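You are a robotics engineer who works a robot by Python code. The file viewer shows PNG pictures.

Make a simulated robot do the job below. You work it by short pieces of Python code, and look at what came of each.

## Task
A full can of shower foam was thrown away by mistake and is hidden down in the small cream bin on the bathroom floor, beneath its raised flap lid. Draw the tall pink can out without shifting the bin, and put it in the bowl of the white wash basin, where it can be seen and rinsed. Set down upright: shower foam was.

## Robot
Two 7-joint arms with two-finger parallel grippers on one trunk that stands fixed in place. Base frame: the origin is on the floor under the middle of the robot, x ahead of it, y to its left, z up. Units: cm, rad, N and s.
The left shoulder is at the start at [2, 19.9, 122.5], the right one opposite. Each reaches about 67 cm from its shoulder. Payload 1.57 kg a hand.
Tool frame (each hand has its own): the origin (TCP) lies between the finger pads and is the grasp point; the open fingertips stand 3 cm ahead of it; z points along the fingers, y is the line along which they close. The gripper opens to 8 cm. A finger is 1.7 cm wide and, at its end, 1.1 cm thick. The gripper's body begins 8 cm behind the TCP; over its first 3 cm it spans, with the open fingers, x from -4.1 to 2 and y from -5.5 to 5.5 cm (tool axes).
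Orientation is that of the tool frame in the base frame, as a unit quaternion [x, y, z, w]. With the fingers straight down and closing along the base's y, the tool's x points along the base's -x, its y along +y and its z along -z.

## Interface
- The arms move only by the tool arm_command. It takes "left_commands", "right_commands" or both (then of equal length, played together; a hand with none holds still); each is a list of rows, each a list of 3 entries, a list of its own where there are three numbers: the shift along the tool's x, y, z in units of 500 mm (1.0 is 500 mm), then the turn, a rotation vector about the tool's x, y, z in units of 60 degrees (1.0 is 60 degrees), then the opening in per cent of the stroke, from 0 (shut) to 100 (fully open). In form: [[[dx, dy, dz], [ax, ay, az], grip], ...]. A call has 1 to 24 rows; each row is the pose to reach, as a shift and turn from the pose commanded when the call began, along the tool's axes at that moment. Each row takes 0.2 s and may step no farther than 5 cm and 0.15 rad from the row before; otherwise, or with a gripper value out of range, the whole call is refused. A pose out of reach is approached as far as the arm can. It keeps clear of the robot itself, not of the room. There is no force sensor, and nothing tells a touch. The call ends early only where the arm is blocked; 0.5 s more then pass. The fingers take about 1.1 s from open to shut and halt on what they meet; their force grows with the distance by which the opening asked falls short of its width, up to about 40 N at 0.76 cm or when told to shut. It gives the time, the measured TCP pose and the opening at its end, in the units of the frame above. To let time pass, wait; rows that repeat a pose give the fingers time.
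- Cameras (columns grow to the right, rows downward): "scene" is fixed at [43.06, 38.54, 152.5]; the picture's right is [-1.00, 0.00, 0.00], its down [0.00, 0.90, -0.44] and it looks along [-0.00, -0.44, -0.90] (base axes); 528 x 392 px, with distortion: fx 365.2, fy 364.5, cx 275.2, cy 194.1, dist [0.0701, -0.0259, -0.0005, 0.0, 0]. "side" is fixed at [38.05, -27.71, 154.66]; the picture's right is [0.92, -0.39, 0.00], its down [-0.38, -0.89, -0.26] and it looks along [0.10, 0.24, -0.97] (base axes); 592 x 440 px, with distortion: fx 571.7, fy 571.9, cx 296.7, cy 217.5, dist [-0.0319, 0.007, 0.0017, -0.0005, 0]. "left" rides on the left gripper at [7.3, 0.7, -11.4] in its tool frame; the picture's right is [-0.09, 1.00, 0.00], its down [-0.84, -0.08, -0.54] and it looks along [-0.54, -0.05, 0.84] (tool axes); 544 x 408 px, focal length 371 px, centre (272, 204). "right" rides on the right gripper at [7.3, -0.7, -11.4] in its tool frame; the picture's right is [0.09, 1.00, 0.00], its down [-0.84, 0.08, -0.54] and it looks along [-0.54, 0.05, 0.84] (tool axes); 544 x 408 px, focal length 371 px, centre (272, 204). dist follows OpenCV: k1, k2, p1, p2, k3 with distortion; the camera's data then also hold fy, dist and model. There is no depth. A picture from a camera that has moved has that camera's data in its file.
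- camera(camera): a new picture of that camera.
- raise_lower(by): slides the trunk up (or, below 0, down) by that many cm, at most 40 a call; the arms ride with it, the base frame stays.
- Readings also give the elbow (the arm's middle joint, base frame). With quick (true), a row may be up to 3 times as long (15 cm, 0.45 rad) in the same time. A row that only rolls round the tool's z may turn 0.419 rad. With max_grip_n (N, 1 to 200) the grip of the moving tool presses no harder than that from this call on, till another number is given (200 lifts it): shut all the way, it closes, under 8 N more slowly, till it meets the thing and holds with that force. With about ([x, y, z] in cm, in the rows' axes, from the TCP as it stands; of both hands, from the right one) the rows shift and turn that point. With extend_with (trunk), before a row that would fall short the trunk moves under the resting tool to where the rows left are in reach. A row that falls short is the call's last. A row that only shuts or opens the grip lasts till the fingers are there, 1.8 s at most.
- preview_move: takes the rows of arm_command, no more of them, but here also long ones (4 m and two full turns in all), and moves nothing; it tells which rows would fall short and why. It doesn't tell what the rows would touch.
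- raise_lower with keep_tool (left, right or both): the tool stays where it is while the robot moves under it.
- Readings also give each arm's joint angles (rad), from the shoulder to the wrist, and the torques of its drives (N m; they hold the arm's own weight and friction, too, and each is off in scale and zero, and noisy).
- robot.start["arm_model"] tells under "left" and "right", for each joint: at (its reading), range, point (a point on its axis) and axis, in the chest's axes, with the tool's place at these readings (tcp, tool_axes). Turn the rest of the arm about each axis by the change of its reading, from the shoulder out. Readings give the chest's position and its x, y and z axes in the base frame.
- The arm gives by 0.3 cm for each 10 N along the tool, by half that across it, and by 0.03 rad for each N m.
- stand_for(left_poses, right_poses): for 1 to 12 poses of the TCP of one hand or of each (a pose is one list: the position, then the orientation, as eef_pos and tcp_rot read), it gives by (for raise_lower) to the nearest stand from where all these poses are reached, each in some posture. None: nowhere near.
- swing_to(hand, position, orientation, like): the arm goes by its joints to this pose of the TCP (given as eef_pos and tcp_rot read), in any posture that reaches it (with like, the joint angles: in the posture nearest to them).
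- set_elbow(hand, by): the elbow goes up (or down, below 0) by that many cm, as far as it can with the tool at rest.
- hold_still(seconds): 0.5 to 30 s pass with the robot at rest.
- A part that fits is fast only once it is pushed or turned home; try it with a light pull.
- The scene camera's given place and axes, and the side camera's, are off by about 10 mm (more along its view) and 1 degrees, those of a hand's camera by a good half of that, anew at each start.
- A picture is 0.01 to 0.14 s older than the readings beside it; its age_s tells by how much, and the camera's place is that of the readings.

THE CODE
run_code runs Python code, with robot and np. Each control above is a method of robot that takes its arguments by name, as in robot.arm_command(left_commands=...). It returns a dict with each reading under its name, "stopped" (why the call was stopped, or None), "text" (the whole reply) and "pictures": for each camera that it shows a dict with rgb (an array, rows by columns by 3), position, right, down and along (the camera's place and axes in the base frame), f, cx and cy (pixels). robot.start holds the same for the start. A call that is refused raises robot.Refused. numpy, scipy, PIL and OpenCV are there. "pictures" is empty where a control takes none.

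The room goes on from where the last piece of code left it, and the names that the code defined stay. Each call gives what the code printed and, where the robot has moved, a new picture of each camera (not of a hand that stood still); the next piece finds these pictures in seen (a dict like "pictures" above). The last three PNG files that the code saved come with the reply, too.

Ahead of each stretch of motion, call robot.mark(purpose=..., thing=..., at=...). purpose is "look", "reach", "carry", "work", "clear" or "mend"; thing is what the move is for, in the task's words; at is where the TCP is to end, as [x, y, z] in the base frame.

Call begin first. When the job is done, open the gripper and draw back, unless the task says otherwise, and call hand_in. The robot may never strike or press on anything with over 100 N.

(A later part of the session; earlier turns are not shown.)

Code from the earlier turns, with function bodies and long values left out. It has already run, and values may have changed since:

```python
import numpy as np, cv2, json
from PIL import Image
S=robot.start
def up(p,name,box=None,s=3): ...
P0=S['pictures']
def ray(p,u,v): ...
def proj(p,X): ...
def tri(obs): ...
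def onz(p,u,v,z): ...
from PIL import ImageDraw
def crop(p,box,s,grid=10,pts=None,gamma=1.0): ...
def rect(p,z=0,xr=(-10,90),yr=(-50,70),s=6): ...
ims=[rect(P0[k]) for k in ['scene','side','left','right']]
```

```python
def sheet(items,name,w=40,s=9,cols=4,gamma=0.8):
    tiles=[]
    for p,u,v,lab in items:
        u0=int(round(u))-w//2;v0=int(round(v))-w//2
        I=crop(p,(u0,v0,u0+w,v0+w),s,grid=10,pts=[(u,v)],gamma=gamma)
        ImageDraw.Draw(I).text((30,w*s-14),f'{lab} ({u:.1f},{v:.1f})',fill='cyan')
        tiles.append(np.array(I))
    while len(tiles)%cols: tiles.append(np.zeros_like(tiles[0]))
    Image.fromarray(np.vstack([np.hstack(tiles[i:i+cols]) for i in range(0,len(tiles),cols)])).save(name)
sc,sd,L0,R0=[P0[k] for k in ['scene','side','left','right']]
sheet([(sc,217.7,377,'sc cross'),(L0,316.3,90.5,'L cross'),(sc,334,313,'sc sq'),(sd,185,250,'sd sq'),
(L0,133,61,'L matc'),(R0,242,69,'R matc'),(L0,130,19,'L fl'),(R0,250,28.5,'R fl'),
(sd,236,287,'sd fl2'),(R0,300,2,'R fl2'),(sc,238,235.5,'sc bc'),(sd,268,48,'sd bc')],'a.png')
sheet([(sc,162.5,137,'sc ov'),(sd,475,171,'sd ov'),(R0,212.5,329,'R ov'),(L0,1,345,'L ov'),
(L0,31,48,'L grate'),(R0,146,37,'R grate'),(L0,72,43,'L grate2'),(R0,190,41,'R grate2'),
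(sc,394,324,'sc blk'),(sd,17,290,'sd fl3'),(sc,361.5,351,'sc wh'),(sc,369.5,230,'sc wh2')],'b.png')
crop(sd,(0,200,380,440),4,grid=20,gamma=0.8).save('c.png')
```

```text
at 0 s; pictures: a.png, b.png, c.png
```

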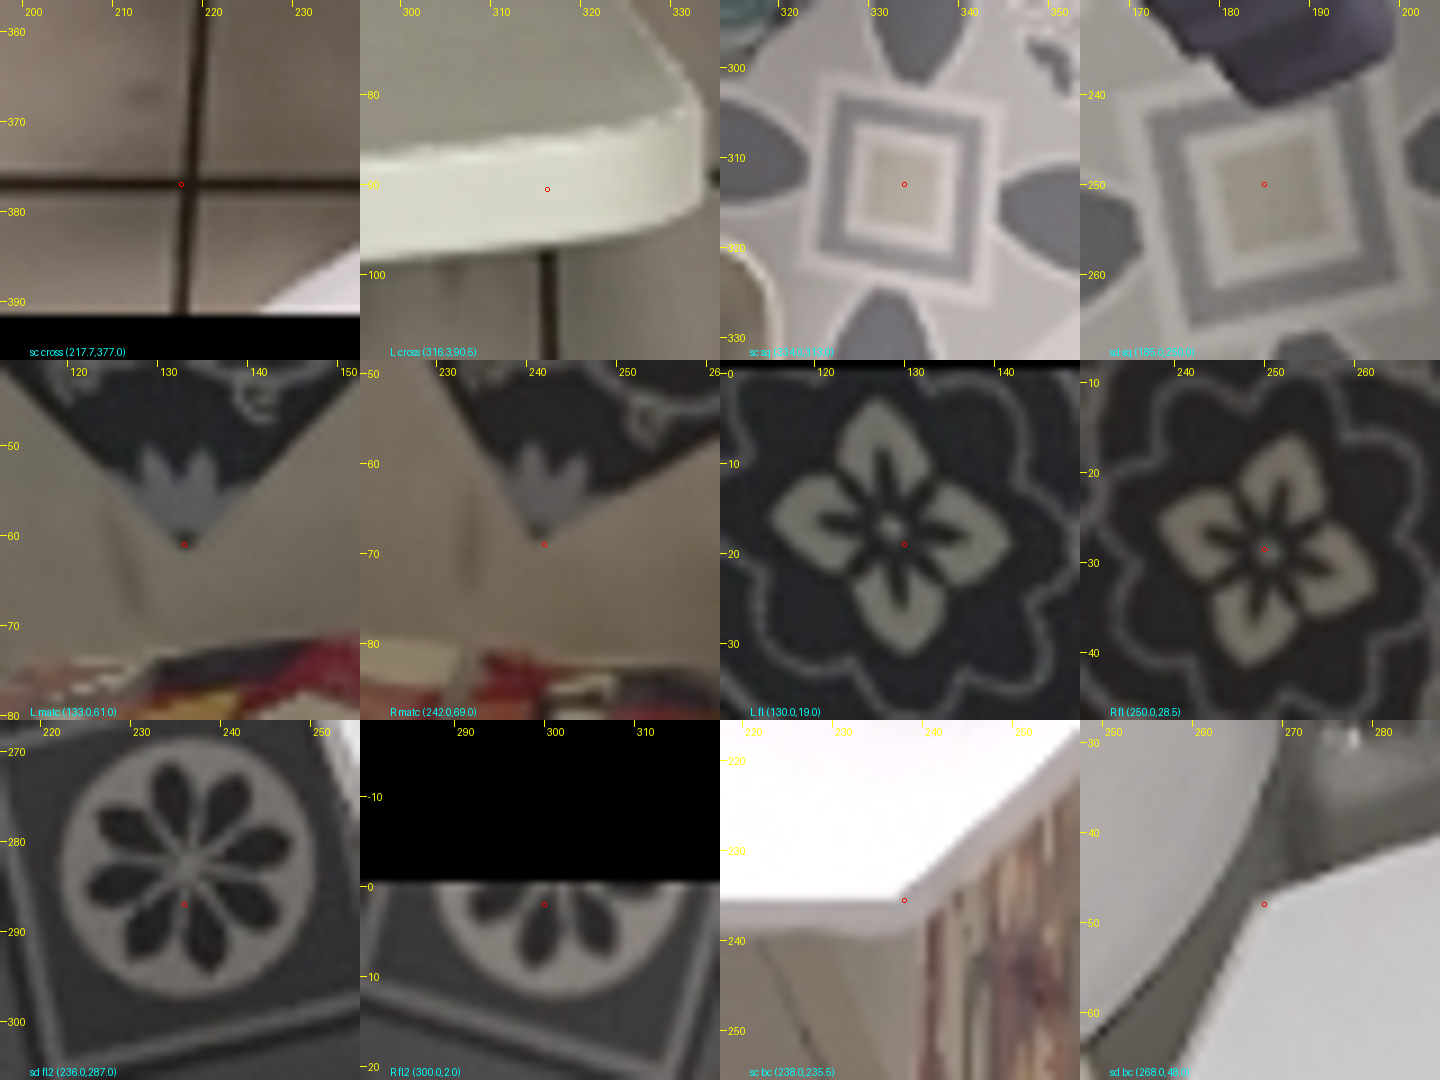

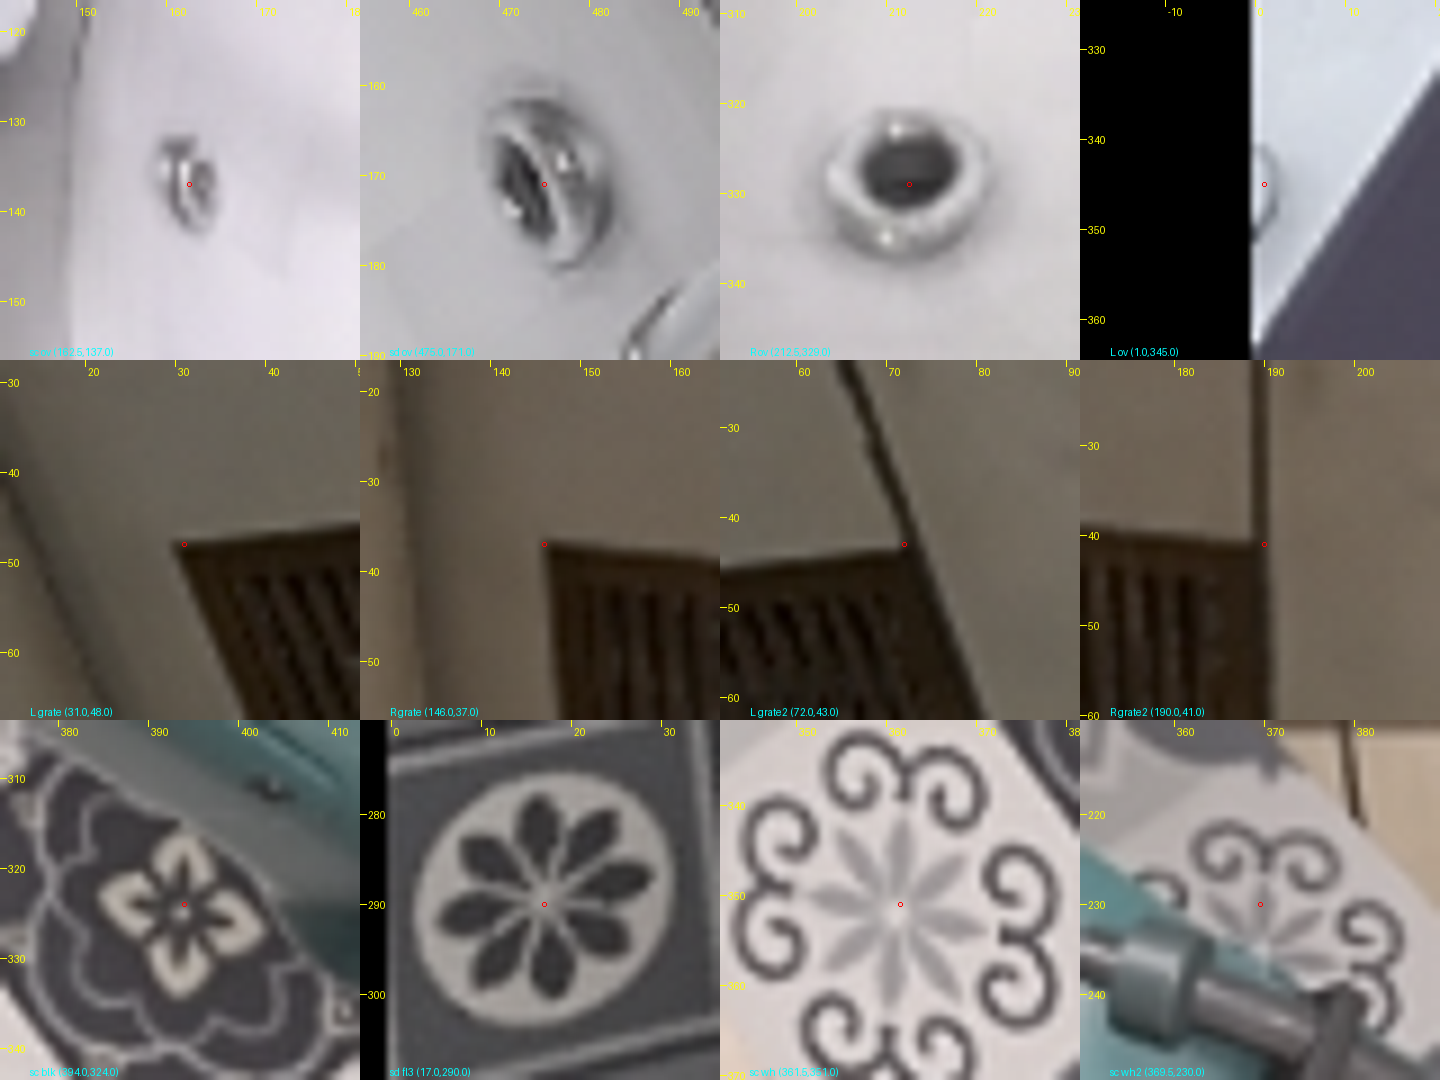

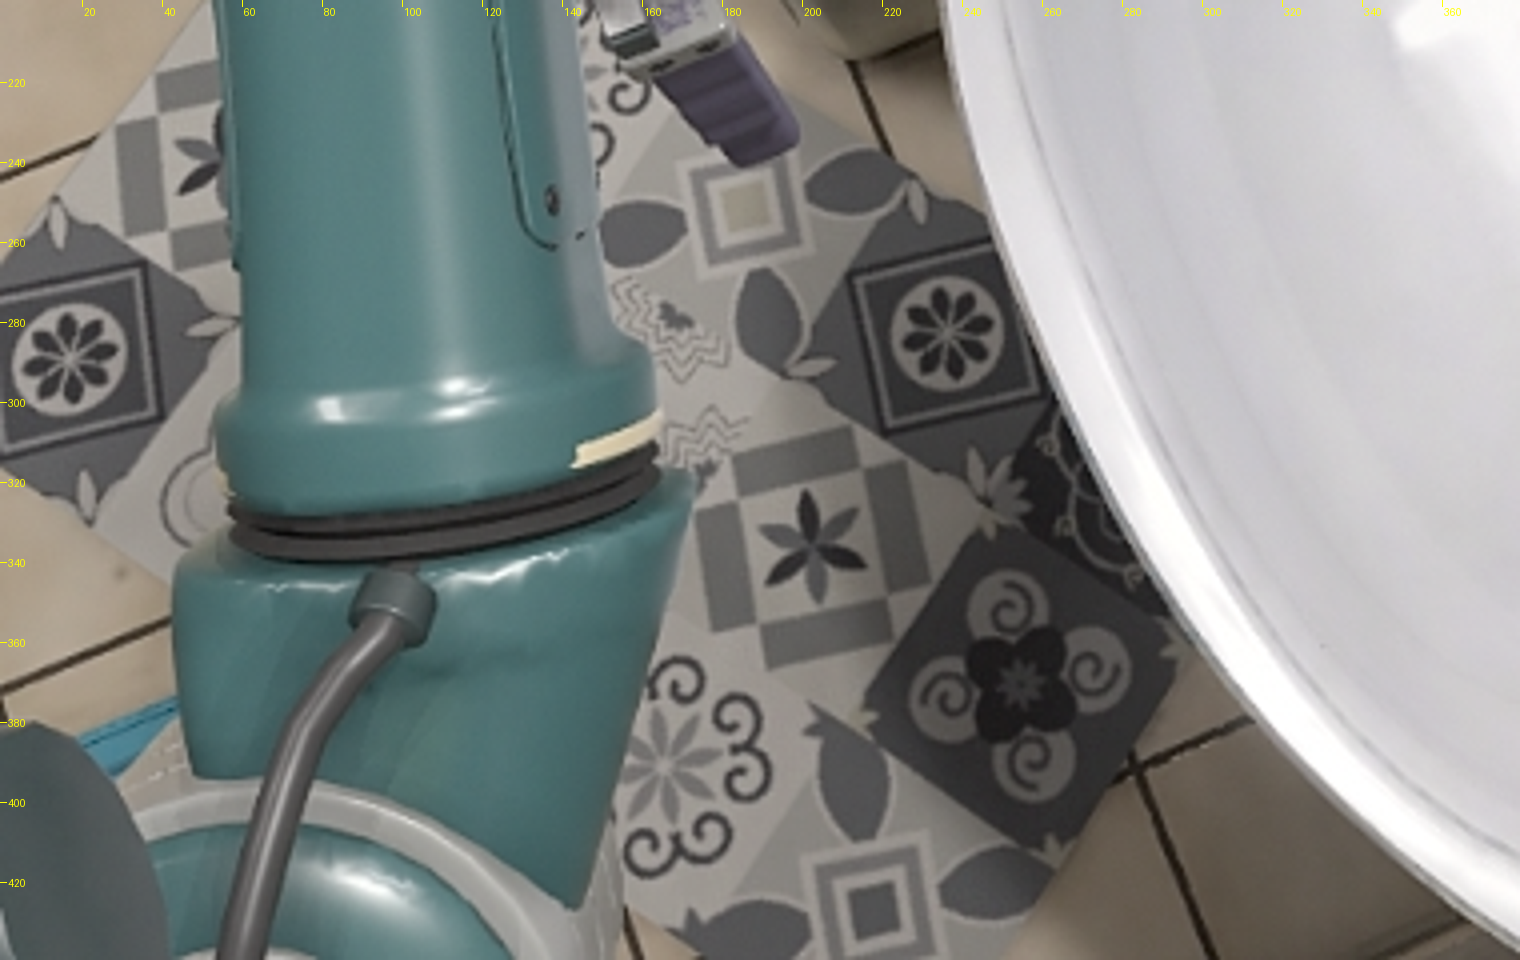

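```python
from scipy.optimize import least_squares
from scipy.spatial.transform import Rotation as Rot
def adj(p,x):
    q=dict(p); B=np.stack([p['right'],p['down'],p['along']],1)
    U,_,Vt=np.linalg.svd(B);B=U@Vt
    q['position']=np.array(p['position'])+B@x[:3]
    B2=B@Rot.from_rotvec(x[3:6]).as_matrix()
    q['right'],q['down'],q['along']=B2.T
    return q
views={'sc':(sc,'scene'),'sd':(sd,'side'),'L0':(L0,'left'),'R0':(R0,'right')}
# name: (obs, prior on position or None entries, sigma)
F=(None,None,0.0);Mz=(None,None,0.3)
pts={
'cross1':({'sc':(218.3,377.1),'L0':(316.3,90.3)},F,.05),
'sq':({'sc':(333.7,313.4),'sd':(185.6,250.6)},Mz,.3),
'matc':({'L0':(133,61.3),'R0':(241.3,68.7)},Mz,.3),
'fl':({'L0':(128.6,17),'R0':(250.3,28.8)},Mz,.3),
'fl2':({'sd':(236.3,282.5),'R0':(301.5,-.7)},Mz,.3),
'bc':({'sc':(237.6,235.4),'sd':(267.3,47.7)},None,0),
'ov':({'sc':(163.8,137.2),'sd':(473,171.6),'R0':(212.6,327.4)},None,0),
'gr':({'L0':(29.5,47.6),'R0':(145.7,36.7)},F,.2),
'gr2':({'L0':(72.3,43.2),'R0':(189.6,41)},F,.2),
'wh2':({'sc':(370.3,233.7),'sd':(165.5,390.8)},Mz,.3),
'dsq':({'sc':(345.3,207),'sd':(218,427)},Mz,.3),
'can':({'sc':(285.8,345),'sd':(223.7,155.3),'L0':(279.2,10.3),'R0':(410.8,57.3)},None,0),
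'rtip':({'sc':(333,115)},(34.25,-7.14+4.3,102.78),.25),
'ltip':({'sd':(192,238)},(40.6,25.95-4.3,98.06),.25),
}
def BA(verbose=True):
    cams=['scene','side','left','right'];names=list(pts)
    X0=[]
    for n in names:
        o,pr,s=pts[n]
        if len(o)>1: X0.append(tri([(views[k][0],*uv) for k,uv in o.items()])[0])
        elif pr[0] is None:
            k=list(o)[0];X0.append(onz(views[k][0],*o[k],pr[2]))
        else: X0.append(pr)
    sig={'scene':[.7,.7,1.2]+[.012]*3,'side':[.7,.7,1.2]+[.012]*3,'left':[.35,.35,.6]+[.007]*3,'right':[.35,.35,.6]+[.007]*3}
    def res(x,det=False):
        C={c:x[6*i:6*i+6] for i,c in enumerate(cams)};V={k:adj(p,C[c]) for k,(p,c) in views.items()}
        r=[C[c]/sig[c] for c in cams];D={}
        for i,n in enumerate(names):
            X=x[24+3*i:27+3*i];o,pr,s=pts[n];D[n]=[X.round(2)]
            for k,uv in o.items():
                e=proj(V[k],X)[0]-uv;r.append(e/.7);D[n].append((k,e.round(1)))
            if pr: r.append([(X[j]-pr[j])/s for j in range(3) if pr[j] is not None])
        return (C,V,D) if det else np.concatenate(r)
    s=least_squares(res,np.concatenate([np.zeros(24),np.ravel(X0)]),loss='soft_l1',f_scale=2)
    C,V,D=res(s.x,True)
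    if verbose:
        print('cost',s.cost)
        for c in C: print(c,C[c][:3].round(2),np.degrees(C[c][3:]).round(2))
        for n in D: print(n,*D[n])
    return C,V,D
C,V,D=BA()
ims=[rect(V[k]) for k in ['sc','sd','L0','R0']]
Image.fromarray(np.vstack([np.hstack(ims[:2]),np.hstack(ims[2:])])).save('a.png')
```

```text
cost 310.6425518750091
scene [ 0.16 -1.33  0.03] [-0.18 -1.57  0.05]
side [ 0.6  -2.17  0.96] [-0.32  0.02  0.15]
left [ 0.18  0.08 -0.08] [-0.39  0.23  0.23]
right [ 0.45  0.48 -0.52] [ 0.09  0.07 -0.06]
cross1 [67.63 37.92 -0.  ] ('sc', array([0.5, 0.2])) ('L0', array([-0.1,  0.4]))
sq [23.66 15.09  0.22] ('sc', array([-0.1, -0.4])) ('sd', array([-0.2, -0.3]))
matc [ 53.97 -14.51   0.32] ('L0', array([0.1, 0. ])) ('R0', array([-0.1, -0.1]))
fl [ 42.64 -12.37   0.27] ('L0', array([-0.2,  0. ])) ('R0', array([0.2, 0. ]))
fl2 [33.59  1.3   0.36] ('sd', array([ 1.1, -0.4])) ('R0', array([ 0.1, -1.1]))
bc [52.03 13.59 86.88] ('sc', array([-0.5, -0. ])) ('sd', array([-0.3,  0.1]))
ov [ 70.81 -11.9   82.98] ('sc', array([0.3, 0.2])) ('sd', array([0.1, 0.4])) ('R0', array([0.3, 0.3]))
gr [ 4.761e+01 -4.277e+01 -2.000e-02] ('L0', array([-0.2,  0.1])) ('R0', array([ 0.2, -0. ]))
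gr2 [ 4.761e+01 -3.012e+01  2.000e-02] ('L0', array([ 0.3, -0.1])) ('R0', array([-0.3,  0. ]))
wh2 [  5.96 -17.74   0.43] ('sc', array([-0.8,  1. ])) ('sd', array([-0.2,  0.5]))
dsq [ 15.33 -31.19   0.27] ('sc', array([ 0. , -0.2])) ('sd', array([-0. , -0.1]))
can [42.76 28.33 21.21] ('sc', array([-0.1, -0.1])) ('sd', array([-0.5,  0.3])) ('L0', array([ 0.2, -0.3])) ('R0', array([-0.3,  0.7]))
rtip [ 34.54  -2.61 102.55] ('sc', array([ 0.3, -0.4]))
ltip [34.82 -9.86 97.96] ('sd', array([ 0.2, -0.6]))
at 0 s; pictures: a.png
```

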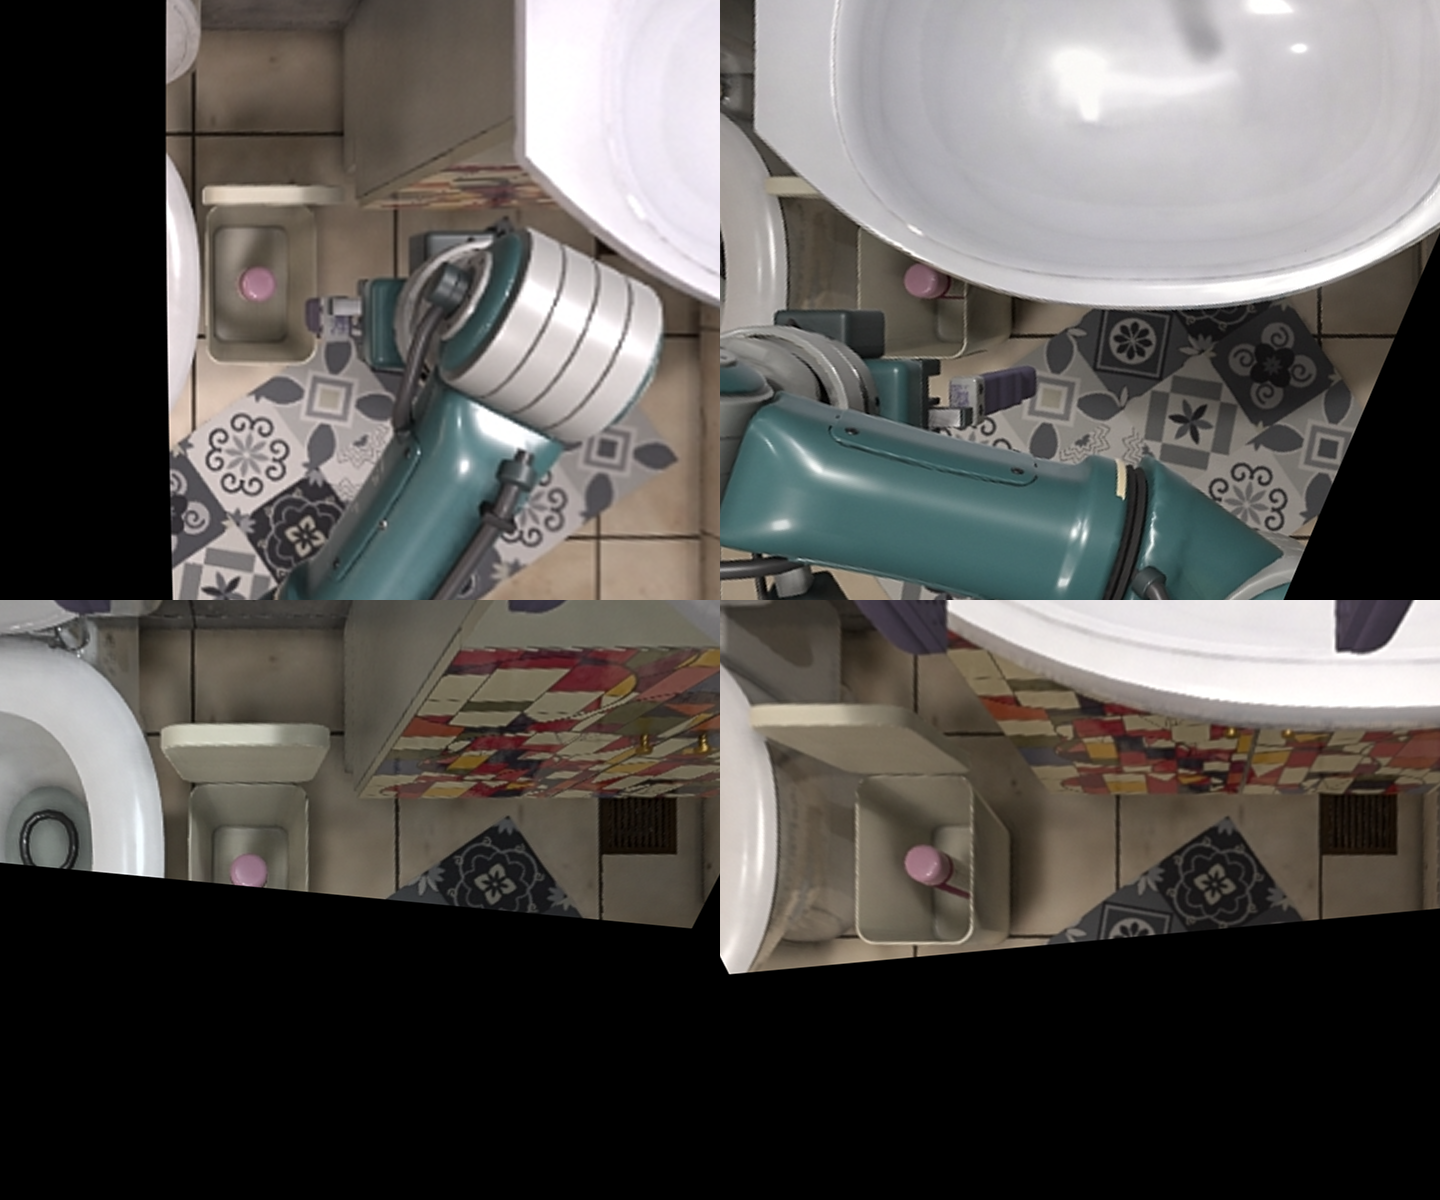

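```python
pts['ltip']=({'sd':(192,238)},(34.25,-7.14-4.6,102.78),.3)
C,V,D=BA()
# rim height by matching rectified pictures
ims=[]
for z in (26,28,30):
    ims.append(np.hstack([rect(V[k],z,(25,62),(12,46),10) for k in ['sc','sd','L0','R0']]))
I=Image.fromarray(np.vstack(ims));Dd=ImageDraw.Draw(I)
for r in range(3):
  for c in range(4):
    for x in range(30,62,5):
        Y=r*370+(62-x)*10;Dd.line([c*340,Y,c*340+340,Y],fill=(0,255,255),width=1) if x%10==0 else None;Dd.text((c*340+2,Y),str(x),fill='yellow')
    for y in range(15,46,5):
        X=c*340+(46-y)*10;Dd.line([X,r*370,X,r*370+370],fill=(0,255,255)) if y%10==0 else None;Dd.text((X+2,r*370+2),str(y),fill='yellow')
I.save('a.png')
```

```text
cost 11.405920386310825
scene [ 0.44 -1.1   0.16] [ 0.1  -1.47 -0.19]
side [ 0.17 -0.87 -0.31] [-0.08  0.09  0.07]
left [ 0.02 -0.02 -0.08] [-0.08 -0.    0.24]
right [ 0.11  0.11 -0.54] [ 0.33 -0.06  0.09]
cross1 [66.82 37.37 -0.  ] ('sc', array([0.5, 0.2])) ('L0', array([-0.1,  0.4]))
sq [22.98 14.5   0.24] ('sc', array([-0.1, -0.3])) ('sd', array([-0.2, -0.2]))
matc [ 53.12 -15.02   0.31] ('L0', array([0., 0.])) ('R0', array([-0., -0.]))
fl [ 41.82 -12.86   0.26] ('L0', array([-0.2,  0.1])) ('R0', array([ 0.2, -0. ]))
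fl2 [32.9   0.75  0.33] ('sd', array([ 0.7, -0.5])) ('R0', array([-0.2, -0.8]))
bc [51.52 13.37 86.49] ('sc', array([0.2, 0. ])) ('sd', array([ 0.1, -0.1]))
ov [ 70.79 -12.54  82.23] ('sc', array([-0., -0.])) ('sd', array([0. , 0.1])) ('R0', array([0.1, 0.1]))
gr [ 4.669e+01 -4.326e+01 -1.000e-02] ('L0', array([-0.1, -0. ])) ('R0', array([0.1, 0.1]))
gr2 [ 4.673e+01 -3.061e+01  3.000e-02] ('L0', array([ 0.3, -0.1])) ('R0', array([-0.3,  0. ]))
wh2 [  5.25 -18.54   0.43] ('sc', array([-0.7,  0.9])) ('sd', array([-0.2,  0.5]))
dsq [ 14.69 -32.04   0.25] ('sc', array([ 0.1, -0.4])) ('sd', array([-0. , -0.2]))
can [42.14 27.87 21.08] ('sc', array([-0.2,  0. ])) ('sd', array([-0.3,  0.5])) ('L0', array([ 0. , -0.2])) ('R0', array([0.1, 0.6]))
rtip [ 34.28  -2.65 102.63] ('sc', array([ 0. , -0.3]))
ltip [ 34.23 -12.1  102.69] ('sd', array([-0.1, -0.2]))
at 0 s; pictures: a.png
```

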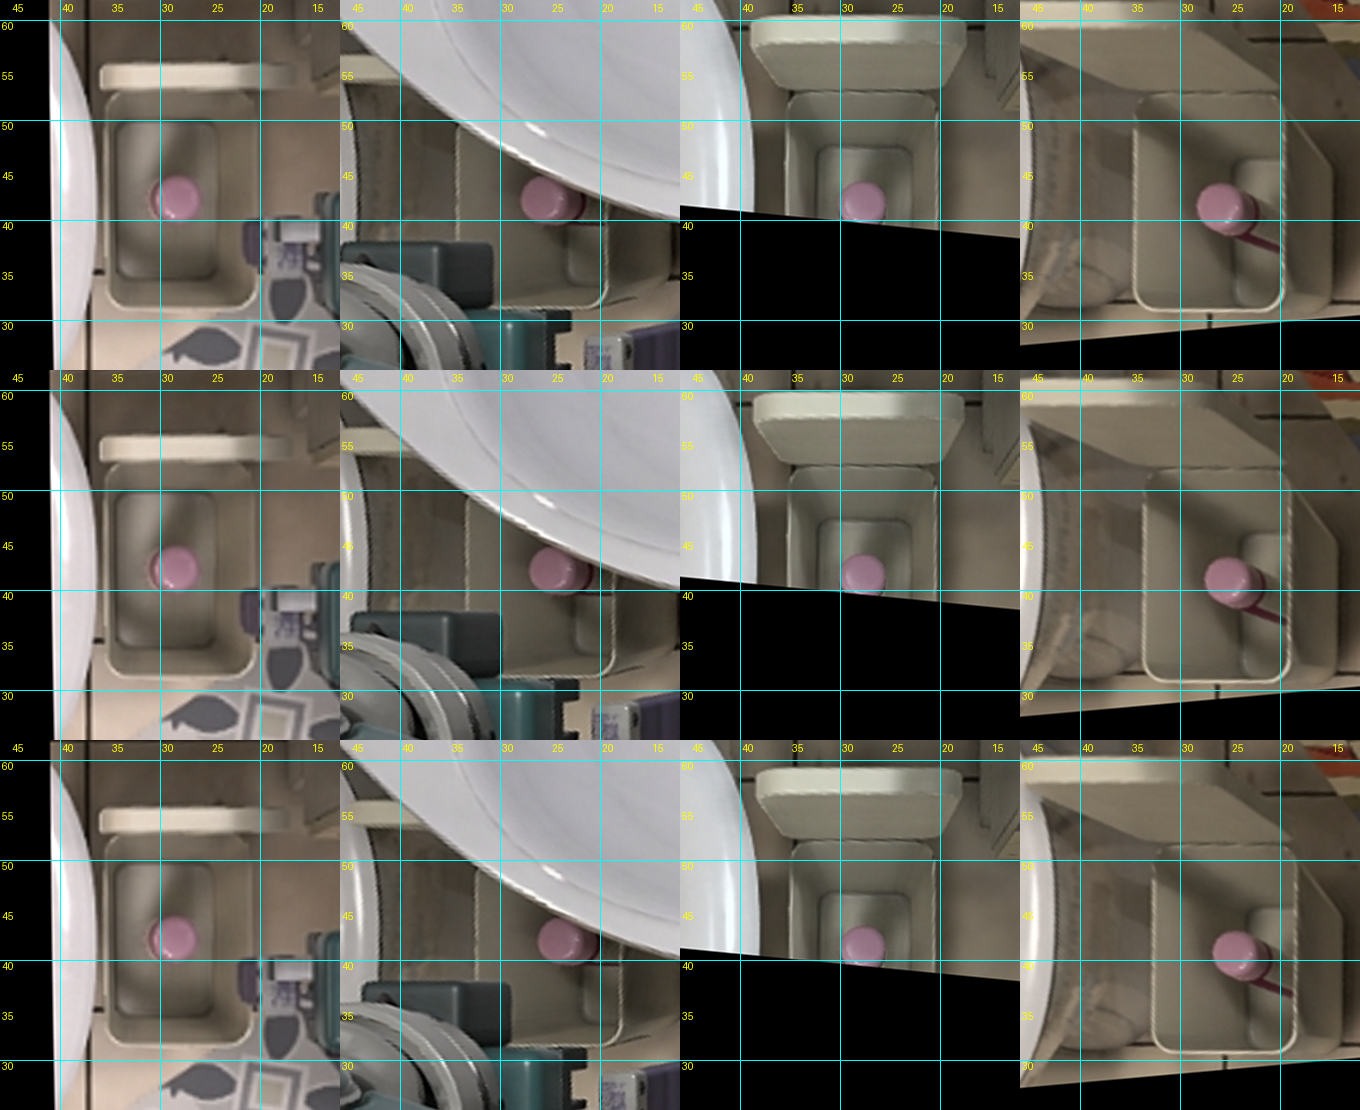

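```python
def gridify(im,xr,yr,s,step=5):
    I=Image.fromarray(im);Dd=ImageDraw.Draw(I)
    for x in range(int(np.ceil(xr[0]/step))*step,int(xr[1])+1,step):
        Y=(xr[1]-x)*s;Dd.text((2,Y),str(x),fill='red')
        for y in range(int(np.ceil(yr[0]/step))*step,int(yr[1])+1,step):
            X=(yr[1]-y)*s;Dd.line([X-3,Y,X+3,Y],fill='blue');Dd.line([X,Y-3,X,Y+3],fill='blue')
    for y in range(int(np.ceil(yr[0]/step))*step,int(yr[1])+1,step): Dd.text(((yr[1]-y)*s+2,2),str(y),fill='red')
    return np.array(I)
xr,yr=(35,88),(-45,20)
ims=[gridify(rect(V[k],86.5,xr,yr,11),xr,yr,11) for k in ['sc','sd','L0','R0']]
Image.fromarray(np.vstack([np.hstack(ims[:2]),np.hstack(ims[2:])])).save('a.png')
def stretch(p,lo,hi,blur=1.0):
    g=np.asarray(p['rgb']).astype(np.float32).mean(2);g=cv2.GaussianBlur(g,(0,0),blur)
    q=dict(p);q['rgb']=np.repeat((np.clip((g-lo)/(hi-lo),0,1)*255)[...,None],3,2).astype(np.uint8);return q
crop(stretch(sd,160,230),(230,40,570,440),3.2,grid=20).save('b.png')
a=crop(stretch(sc,195,255),(140,30,310,220),4.5,grid=20);b=crop(stretch(R0,185,255),(0,100,420,380),3,grid=20)
I=Image.new('RGB',(a.width+b.width,max(a.height,b.height)));I.paste(a,(0,0));I.paste(b,(a.width,0));I.save('c.png')
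print(tri([(V['sc'],215,136),(V['sd'],420,252),(V['R0'],178,236)]))
```

```text
(array([ 61.12, -18.82,  74.01]), [0.38, 0.42, 0.04])
at 0 s; pictures: a.png, b.png
```

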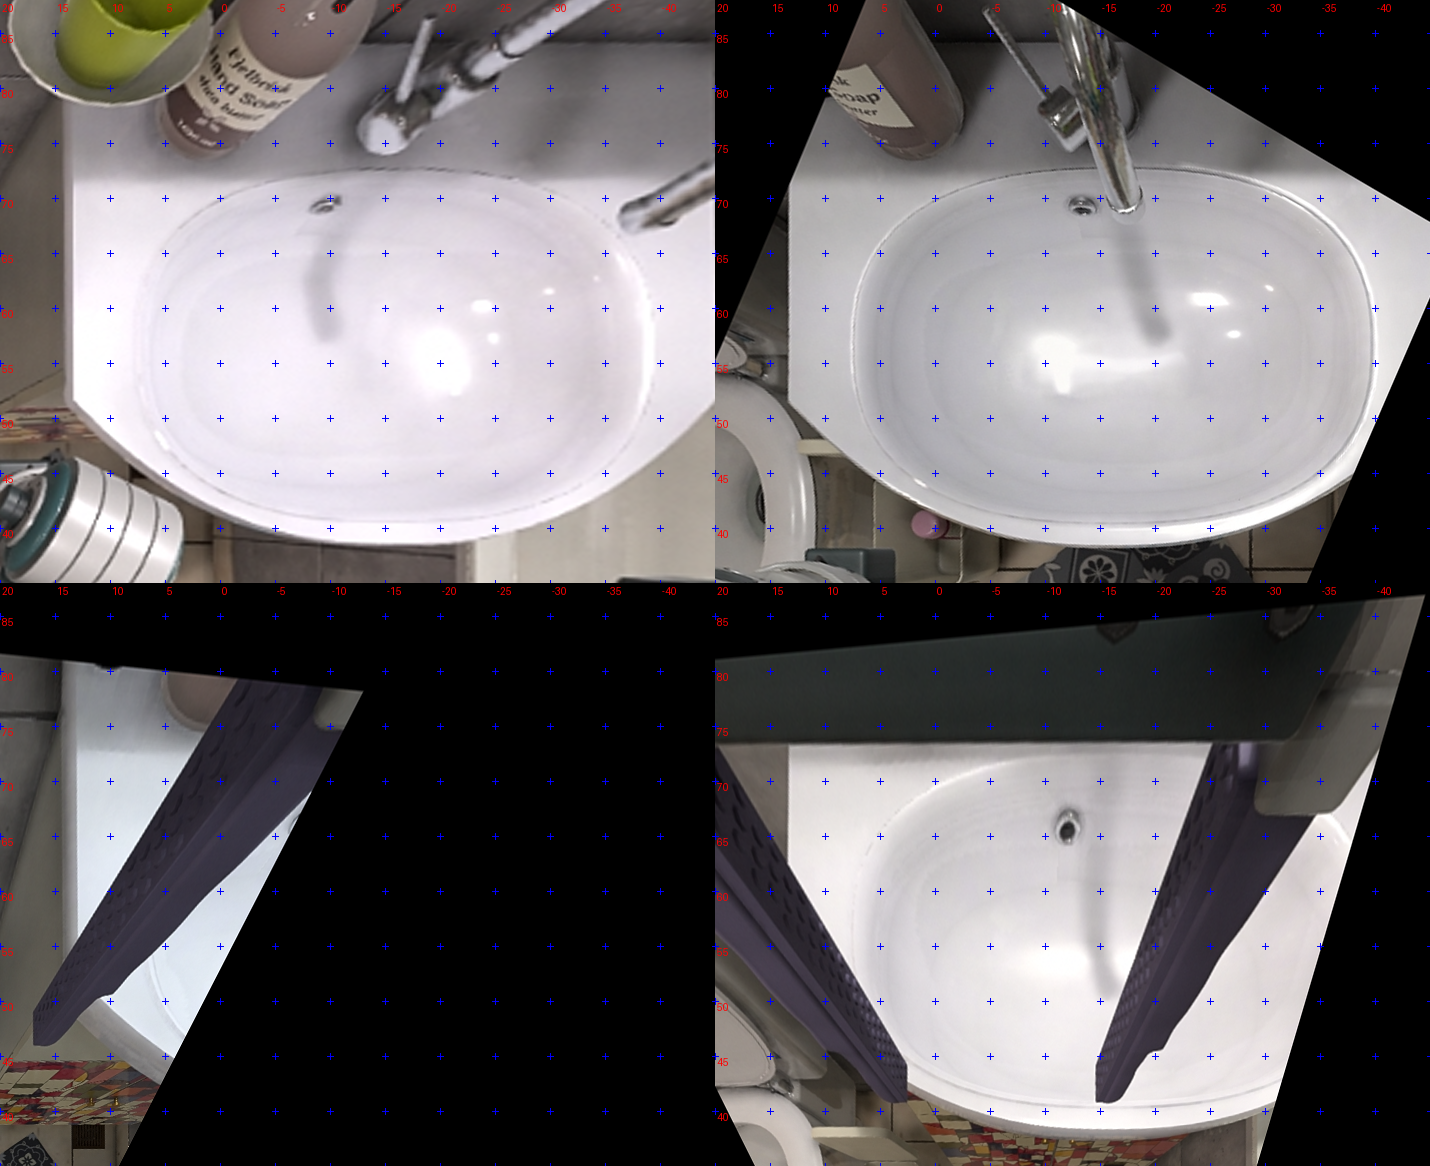

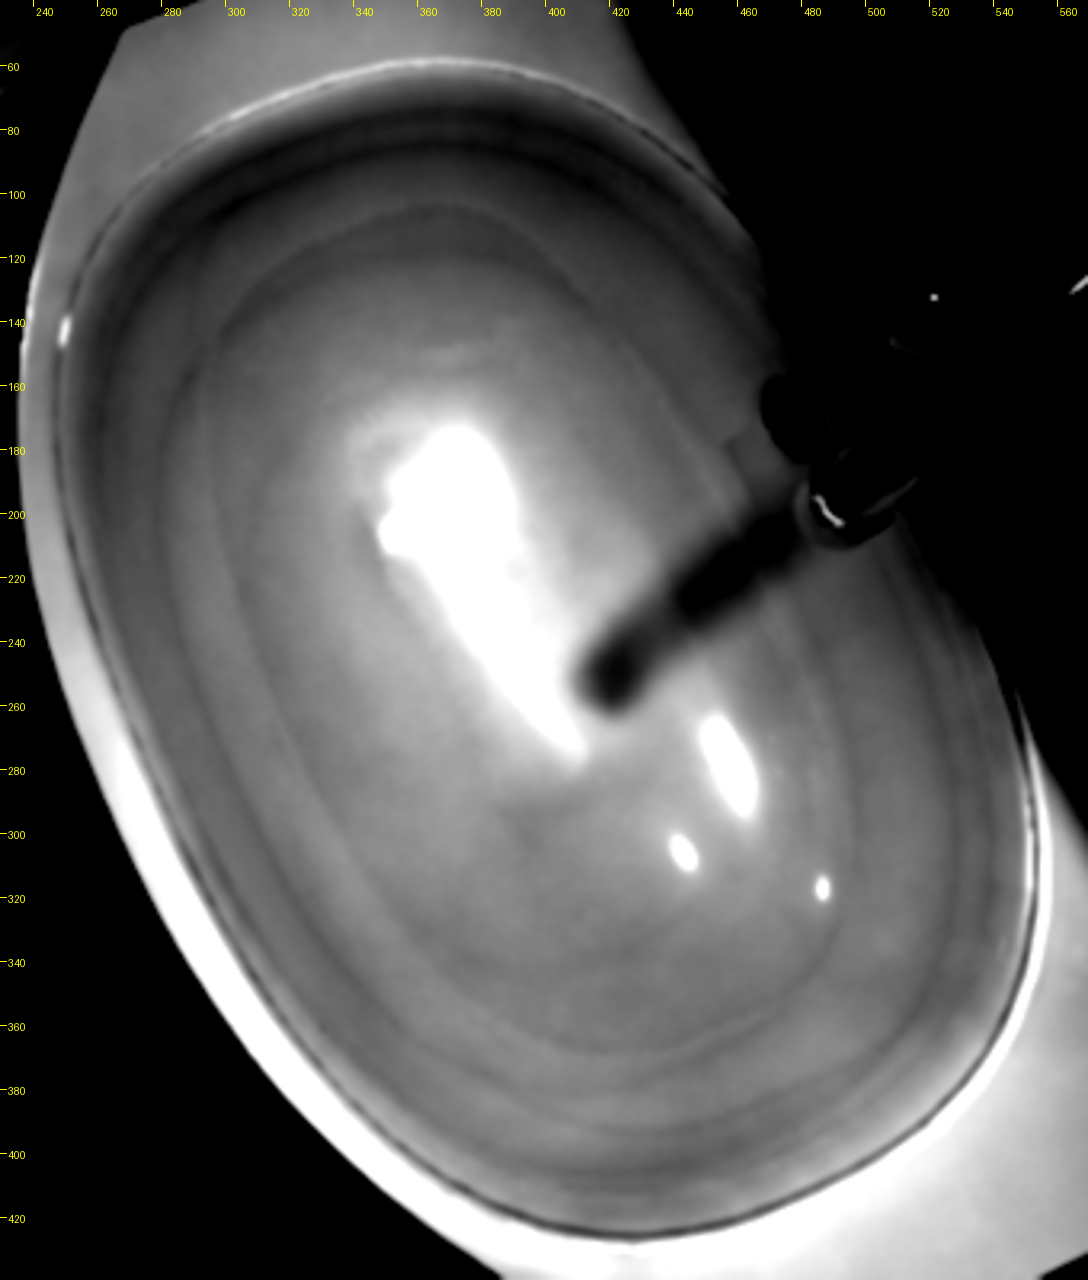

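```python
def avg(cam,n=12):
    ps=[robot.camera(camera=cam)['pictures'][cam] for _ in range(n)]
    q=dict(ps[-1]);q['rgb']=np.mean([np.asarray(p['rgb']).astype(np.float32) for p in ps],0);return q
A0={k:avg(k,8) for k in ['scene','side','right']}
AV={k:adj(A0[k],C[k]) for k in A0}
def rectf(p,z,xr,yr,s):
    g=p['rgb'].mean(2)
    xs=np.arange(xr[1],xr[0],-1/s); ys=np.arange(yr[1],yr[0],-1/s)
    X,Y=np.meshgrid(xs,ys,indexing='ij');Z=z(X,Y) if callable(z) else np.full(X.shape,z)
    uv=proj(p,np.stack([X.ravel(),Y.ravel(),Z.ravel()],1)).reshape(*X.shape,2).astype(np.float32)
    return cv2.remap(g.astype(np.float32),uv[...,0],uv[...,1],cv2.INTER_CUBIC)
xr,yr=(40,75),(-40,8)
ims=[]
for k in ['scene','side','right']:
    g=rectf(AV[k],74.0,xr,yr,14);h=cv2.GaussianBlur(g,(0,0),2)-cv2.GaussianBlur(g,(0,0),14)
    ims.append(gridify(np.repeat(np.clip(128+h*25,0,255).astype(np.uint8)[...,None],3,2),xr,yr,14))
Image.fromarray(np.vstack([np.hstack(ims[:2]),np.hstack([ims[2],ims[2]*0])])).save('a.png')
sheet([(sc,183,44,'spout'),(sd,493,198,'spout'),(sc,135,115,'tapbase'),(sc,95,103,'lever'),(sd,561,67,'lever'),(sc,403,8,'Rcam'),(sd,20,170,'Rcam'),(sc,330,45,'Rbody')],'b.png',w=60,s=6)
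print('spout',tri([(V['sc'],183,46),(V['sd'],493,201)]))
print('lever',tri([(V['sc'],95,103),(V['sd'],561,67)]))
```

```text
spout (array([ 62.32, -19.92, 101.92]), [0.14, 0.14])
lever (array([78.33, -8.69, 98.62]), [0.11, 0.11])
at 0 s; pictures: a.png, b.png
```

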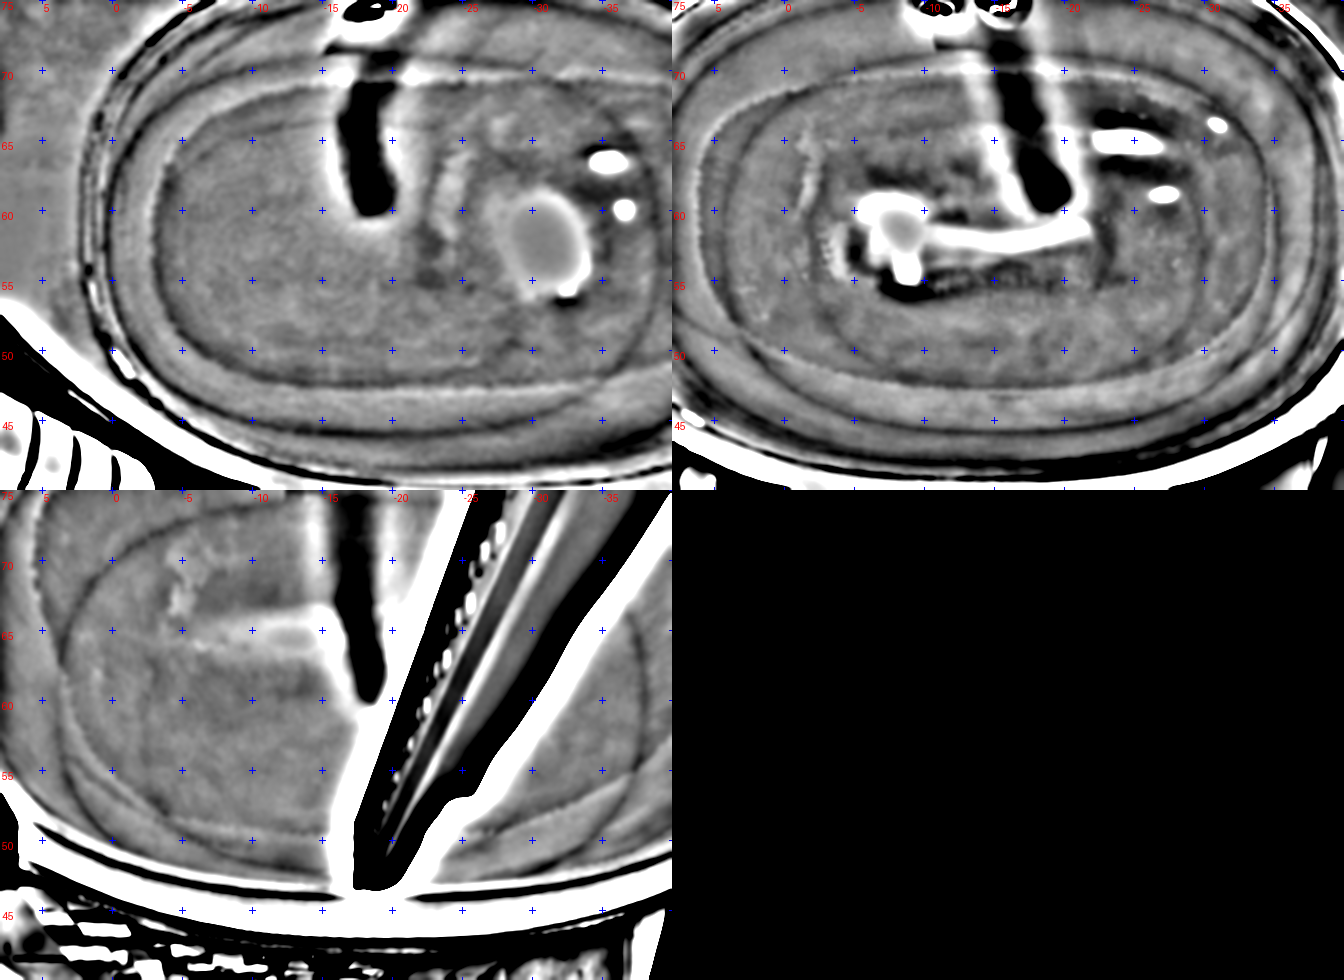

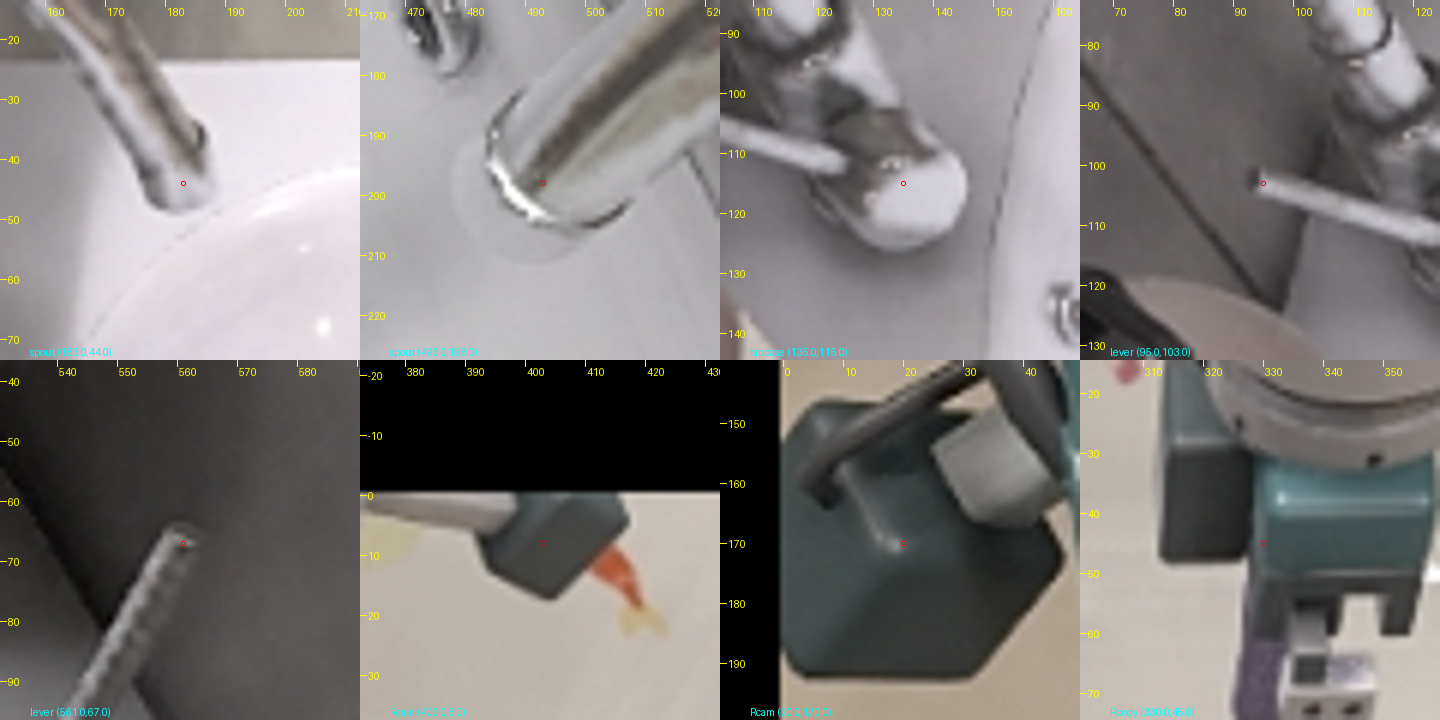

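```python
AM=S['arm_model']
def fk(h,q,zs=0):
    m=AM[h];R=np.eye(3);t=np.zeros(3);P=[]
    for i in range(7):
        p=np.array(m['point'][i]);a=np.array(m['axis'][i]);a=a/np.linalg.norm(a)
        P.append(R@p+t)
        Ri=Rot.from_rotvec(a*(q[i]-m['at'][i])).as_matrix()
        t=R@(p-Ri@p)+t;R=R@Ri
    off=np.array([0.0,0,zs])
    return R@np.array(m['tcp'])+t+off,R@np.array(m['tool_axes']).T,np.array(P)+off
def ik(h,pos,R,zs,q0,w=0.02):
    rg=np.array(AM[h]['range'])
    def r(q):
        p,Rq,_=fk(h,q,zs)
        return np.concatenate([p-pos,20*Rot.from_matrix(Rq@R.T).as_rotvec(),w*(q-q0)])
    s=least_squares(r,np.clip(q0,rg[:,0]+.031,rg[:,1]-.031),bounds=(rg[:,0]+.03,rg[:,1]-.03))
    return s.x,np.linalg.norm(s.fun[:6])
def ori(az,tilt,cam):
    # fingers lean by tilt (deg) from straight down toward azimuth az (deg); cam: 'under' or 'top'
    a,t=np.radians([az,tilt]);d=np.array([np.cos(a),np.sin(a),0])
    z=d*np.sin(t)+np.array([0,0,-np.cos(t)]);x=d*np.cos(t)+np.array([0,0,np.sin(t)])
    if cam=='under':x=-x
    return np.stack([x,np.cross(z,x),z],1)
qL0=np.array(S['left_joint angles']);qR0=np.array(S['right_joint angles'])
def show(h,pos,R,zs,q0,lab=''):
    q,e=ik(h,np.array(pos,float),R,zs,q0);P=fk(h,q,zs)[2]
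    print(lab,h,'err',round(e,2),'q',q.round(2),'elbow',P[3].round(1),'wrist',P[5].round(1));return q
for t in (5,10,12,15):
    qg=show('left',(42.1,27.9,18.3),ori(0,t,'under'),62.5,qL0,f'grasp{t}')
for zs in (110,115,120):
  for t in (50,55,60):
    qp=show('right',(56.5,-16,84.7),ori(6,t,'top'),zs,np.array([1.0,.4,-1.0,1.0,-1.6,1.0,0]),f'place zs{zs} t{t}')
print(robot.stand_for(left_poses=[[56.5,-16,92]+list(Rot.from_matrix(ori(-30,35,'under')).as_quat())]))
```

```text
grasp5 left err 0.0 q [ 0.85  0.41 -0.92  0.6   0.94 -1.11  0.09] elbow [20.1 27.5 48.6] wrist [40.3 27.9 39.2]
grasp10 left err 0.0 q [ 0.75  0.51 -0.91  0.84  0.89 -1.07  0.21] elbow [18.  29.9 47.6] wrist [38.5 27.9 39. ]
grasp12 left err 0.0 q [ 0.72  0.54 -0.9   0.91  0.87 -1.05  0.25] elbow [17.3 30.5 47.3] wrist [37.7 27.9 38.8]
grasp15 left err 0.0 q [ 0.67  0.58 -0.9   1.    0.83 -1.    0.31] elbow [16.4 31.4 47. ] wrist [36.7 27.9 38.6]
place zs110 t50 right err 0.0 q [ 0.93  0.45 -0.94  1.25 -2.68  0.9   0.64] elbow [ 21.  -28.3  97.9] wrist [ 40.5 -17.7  98.2]
place zs110 t55 right err 0.0 q [ 0.83  0.43 -0.83  1.31 -2.82  0.85  0.64] elbow [ 19.7 -28.2  96. ] wrist [ 39.4 -17.8  96.7]
place zs110 t60 right err 0.63 q [ 1.17  0.59 -1.52  1.32 -2.83  0.67  1.24] elbow [ 21.8 -31.  101.9] wrist [ 38.9 -18.1  95.8]
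place zs115 t50 right err 0.0 q [ 0.85  0.37 -0.92  1.09 -2.76  0.75  0.62] elbow [ 20.4 -26.7 101. ] wrist [ 40.5 -17.7  98.2]
place zs115 t55 right err 0.09 q [ 1.14  0.49 -1.61  1.13 -2.83  0.57  1.29] elbow [ 22.2 -28.8 105.5] wrist [ 39.5 -17.8  96.8]
place zs115 t60 right err 1.49 q [ 0.73  0.38 -0.77  1.11 -2.83  0.55  0.53] elbow [ 18.6 -27.   99.1] wrist [ 39.3 -19.5  95.9]
place zs120 t50 right err 0.0 q [ 0.81  0.26 -0.9   0.82 -2.81  0.54  0.58] elbow [ 20.3 -24.1 105. ] wrist [ 40.5 -17.7  98.2]
place zs120 t55 right err 0.76 q [ 0.91  0.33 -1.24  0.81 -2.83  0.4   0.92] elbow [ 21.  -25.4 106.3] wrist [ 40.  -18.3  97.3]
place zs120 t60 right err 0.55 q [ 0.65 -0.29  0.67  0.82 -2.83  0.41 -1.06] elbow [ 17.9 -14.6 102.7] wrist [ 38.3 -18.3  94.6]
{'stopped': None, 'text': 'by: None', 'by': None, 'pictures': {}}
at 0 s; pictures: scene, side
```

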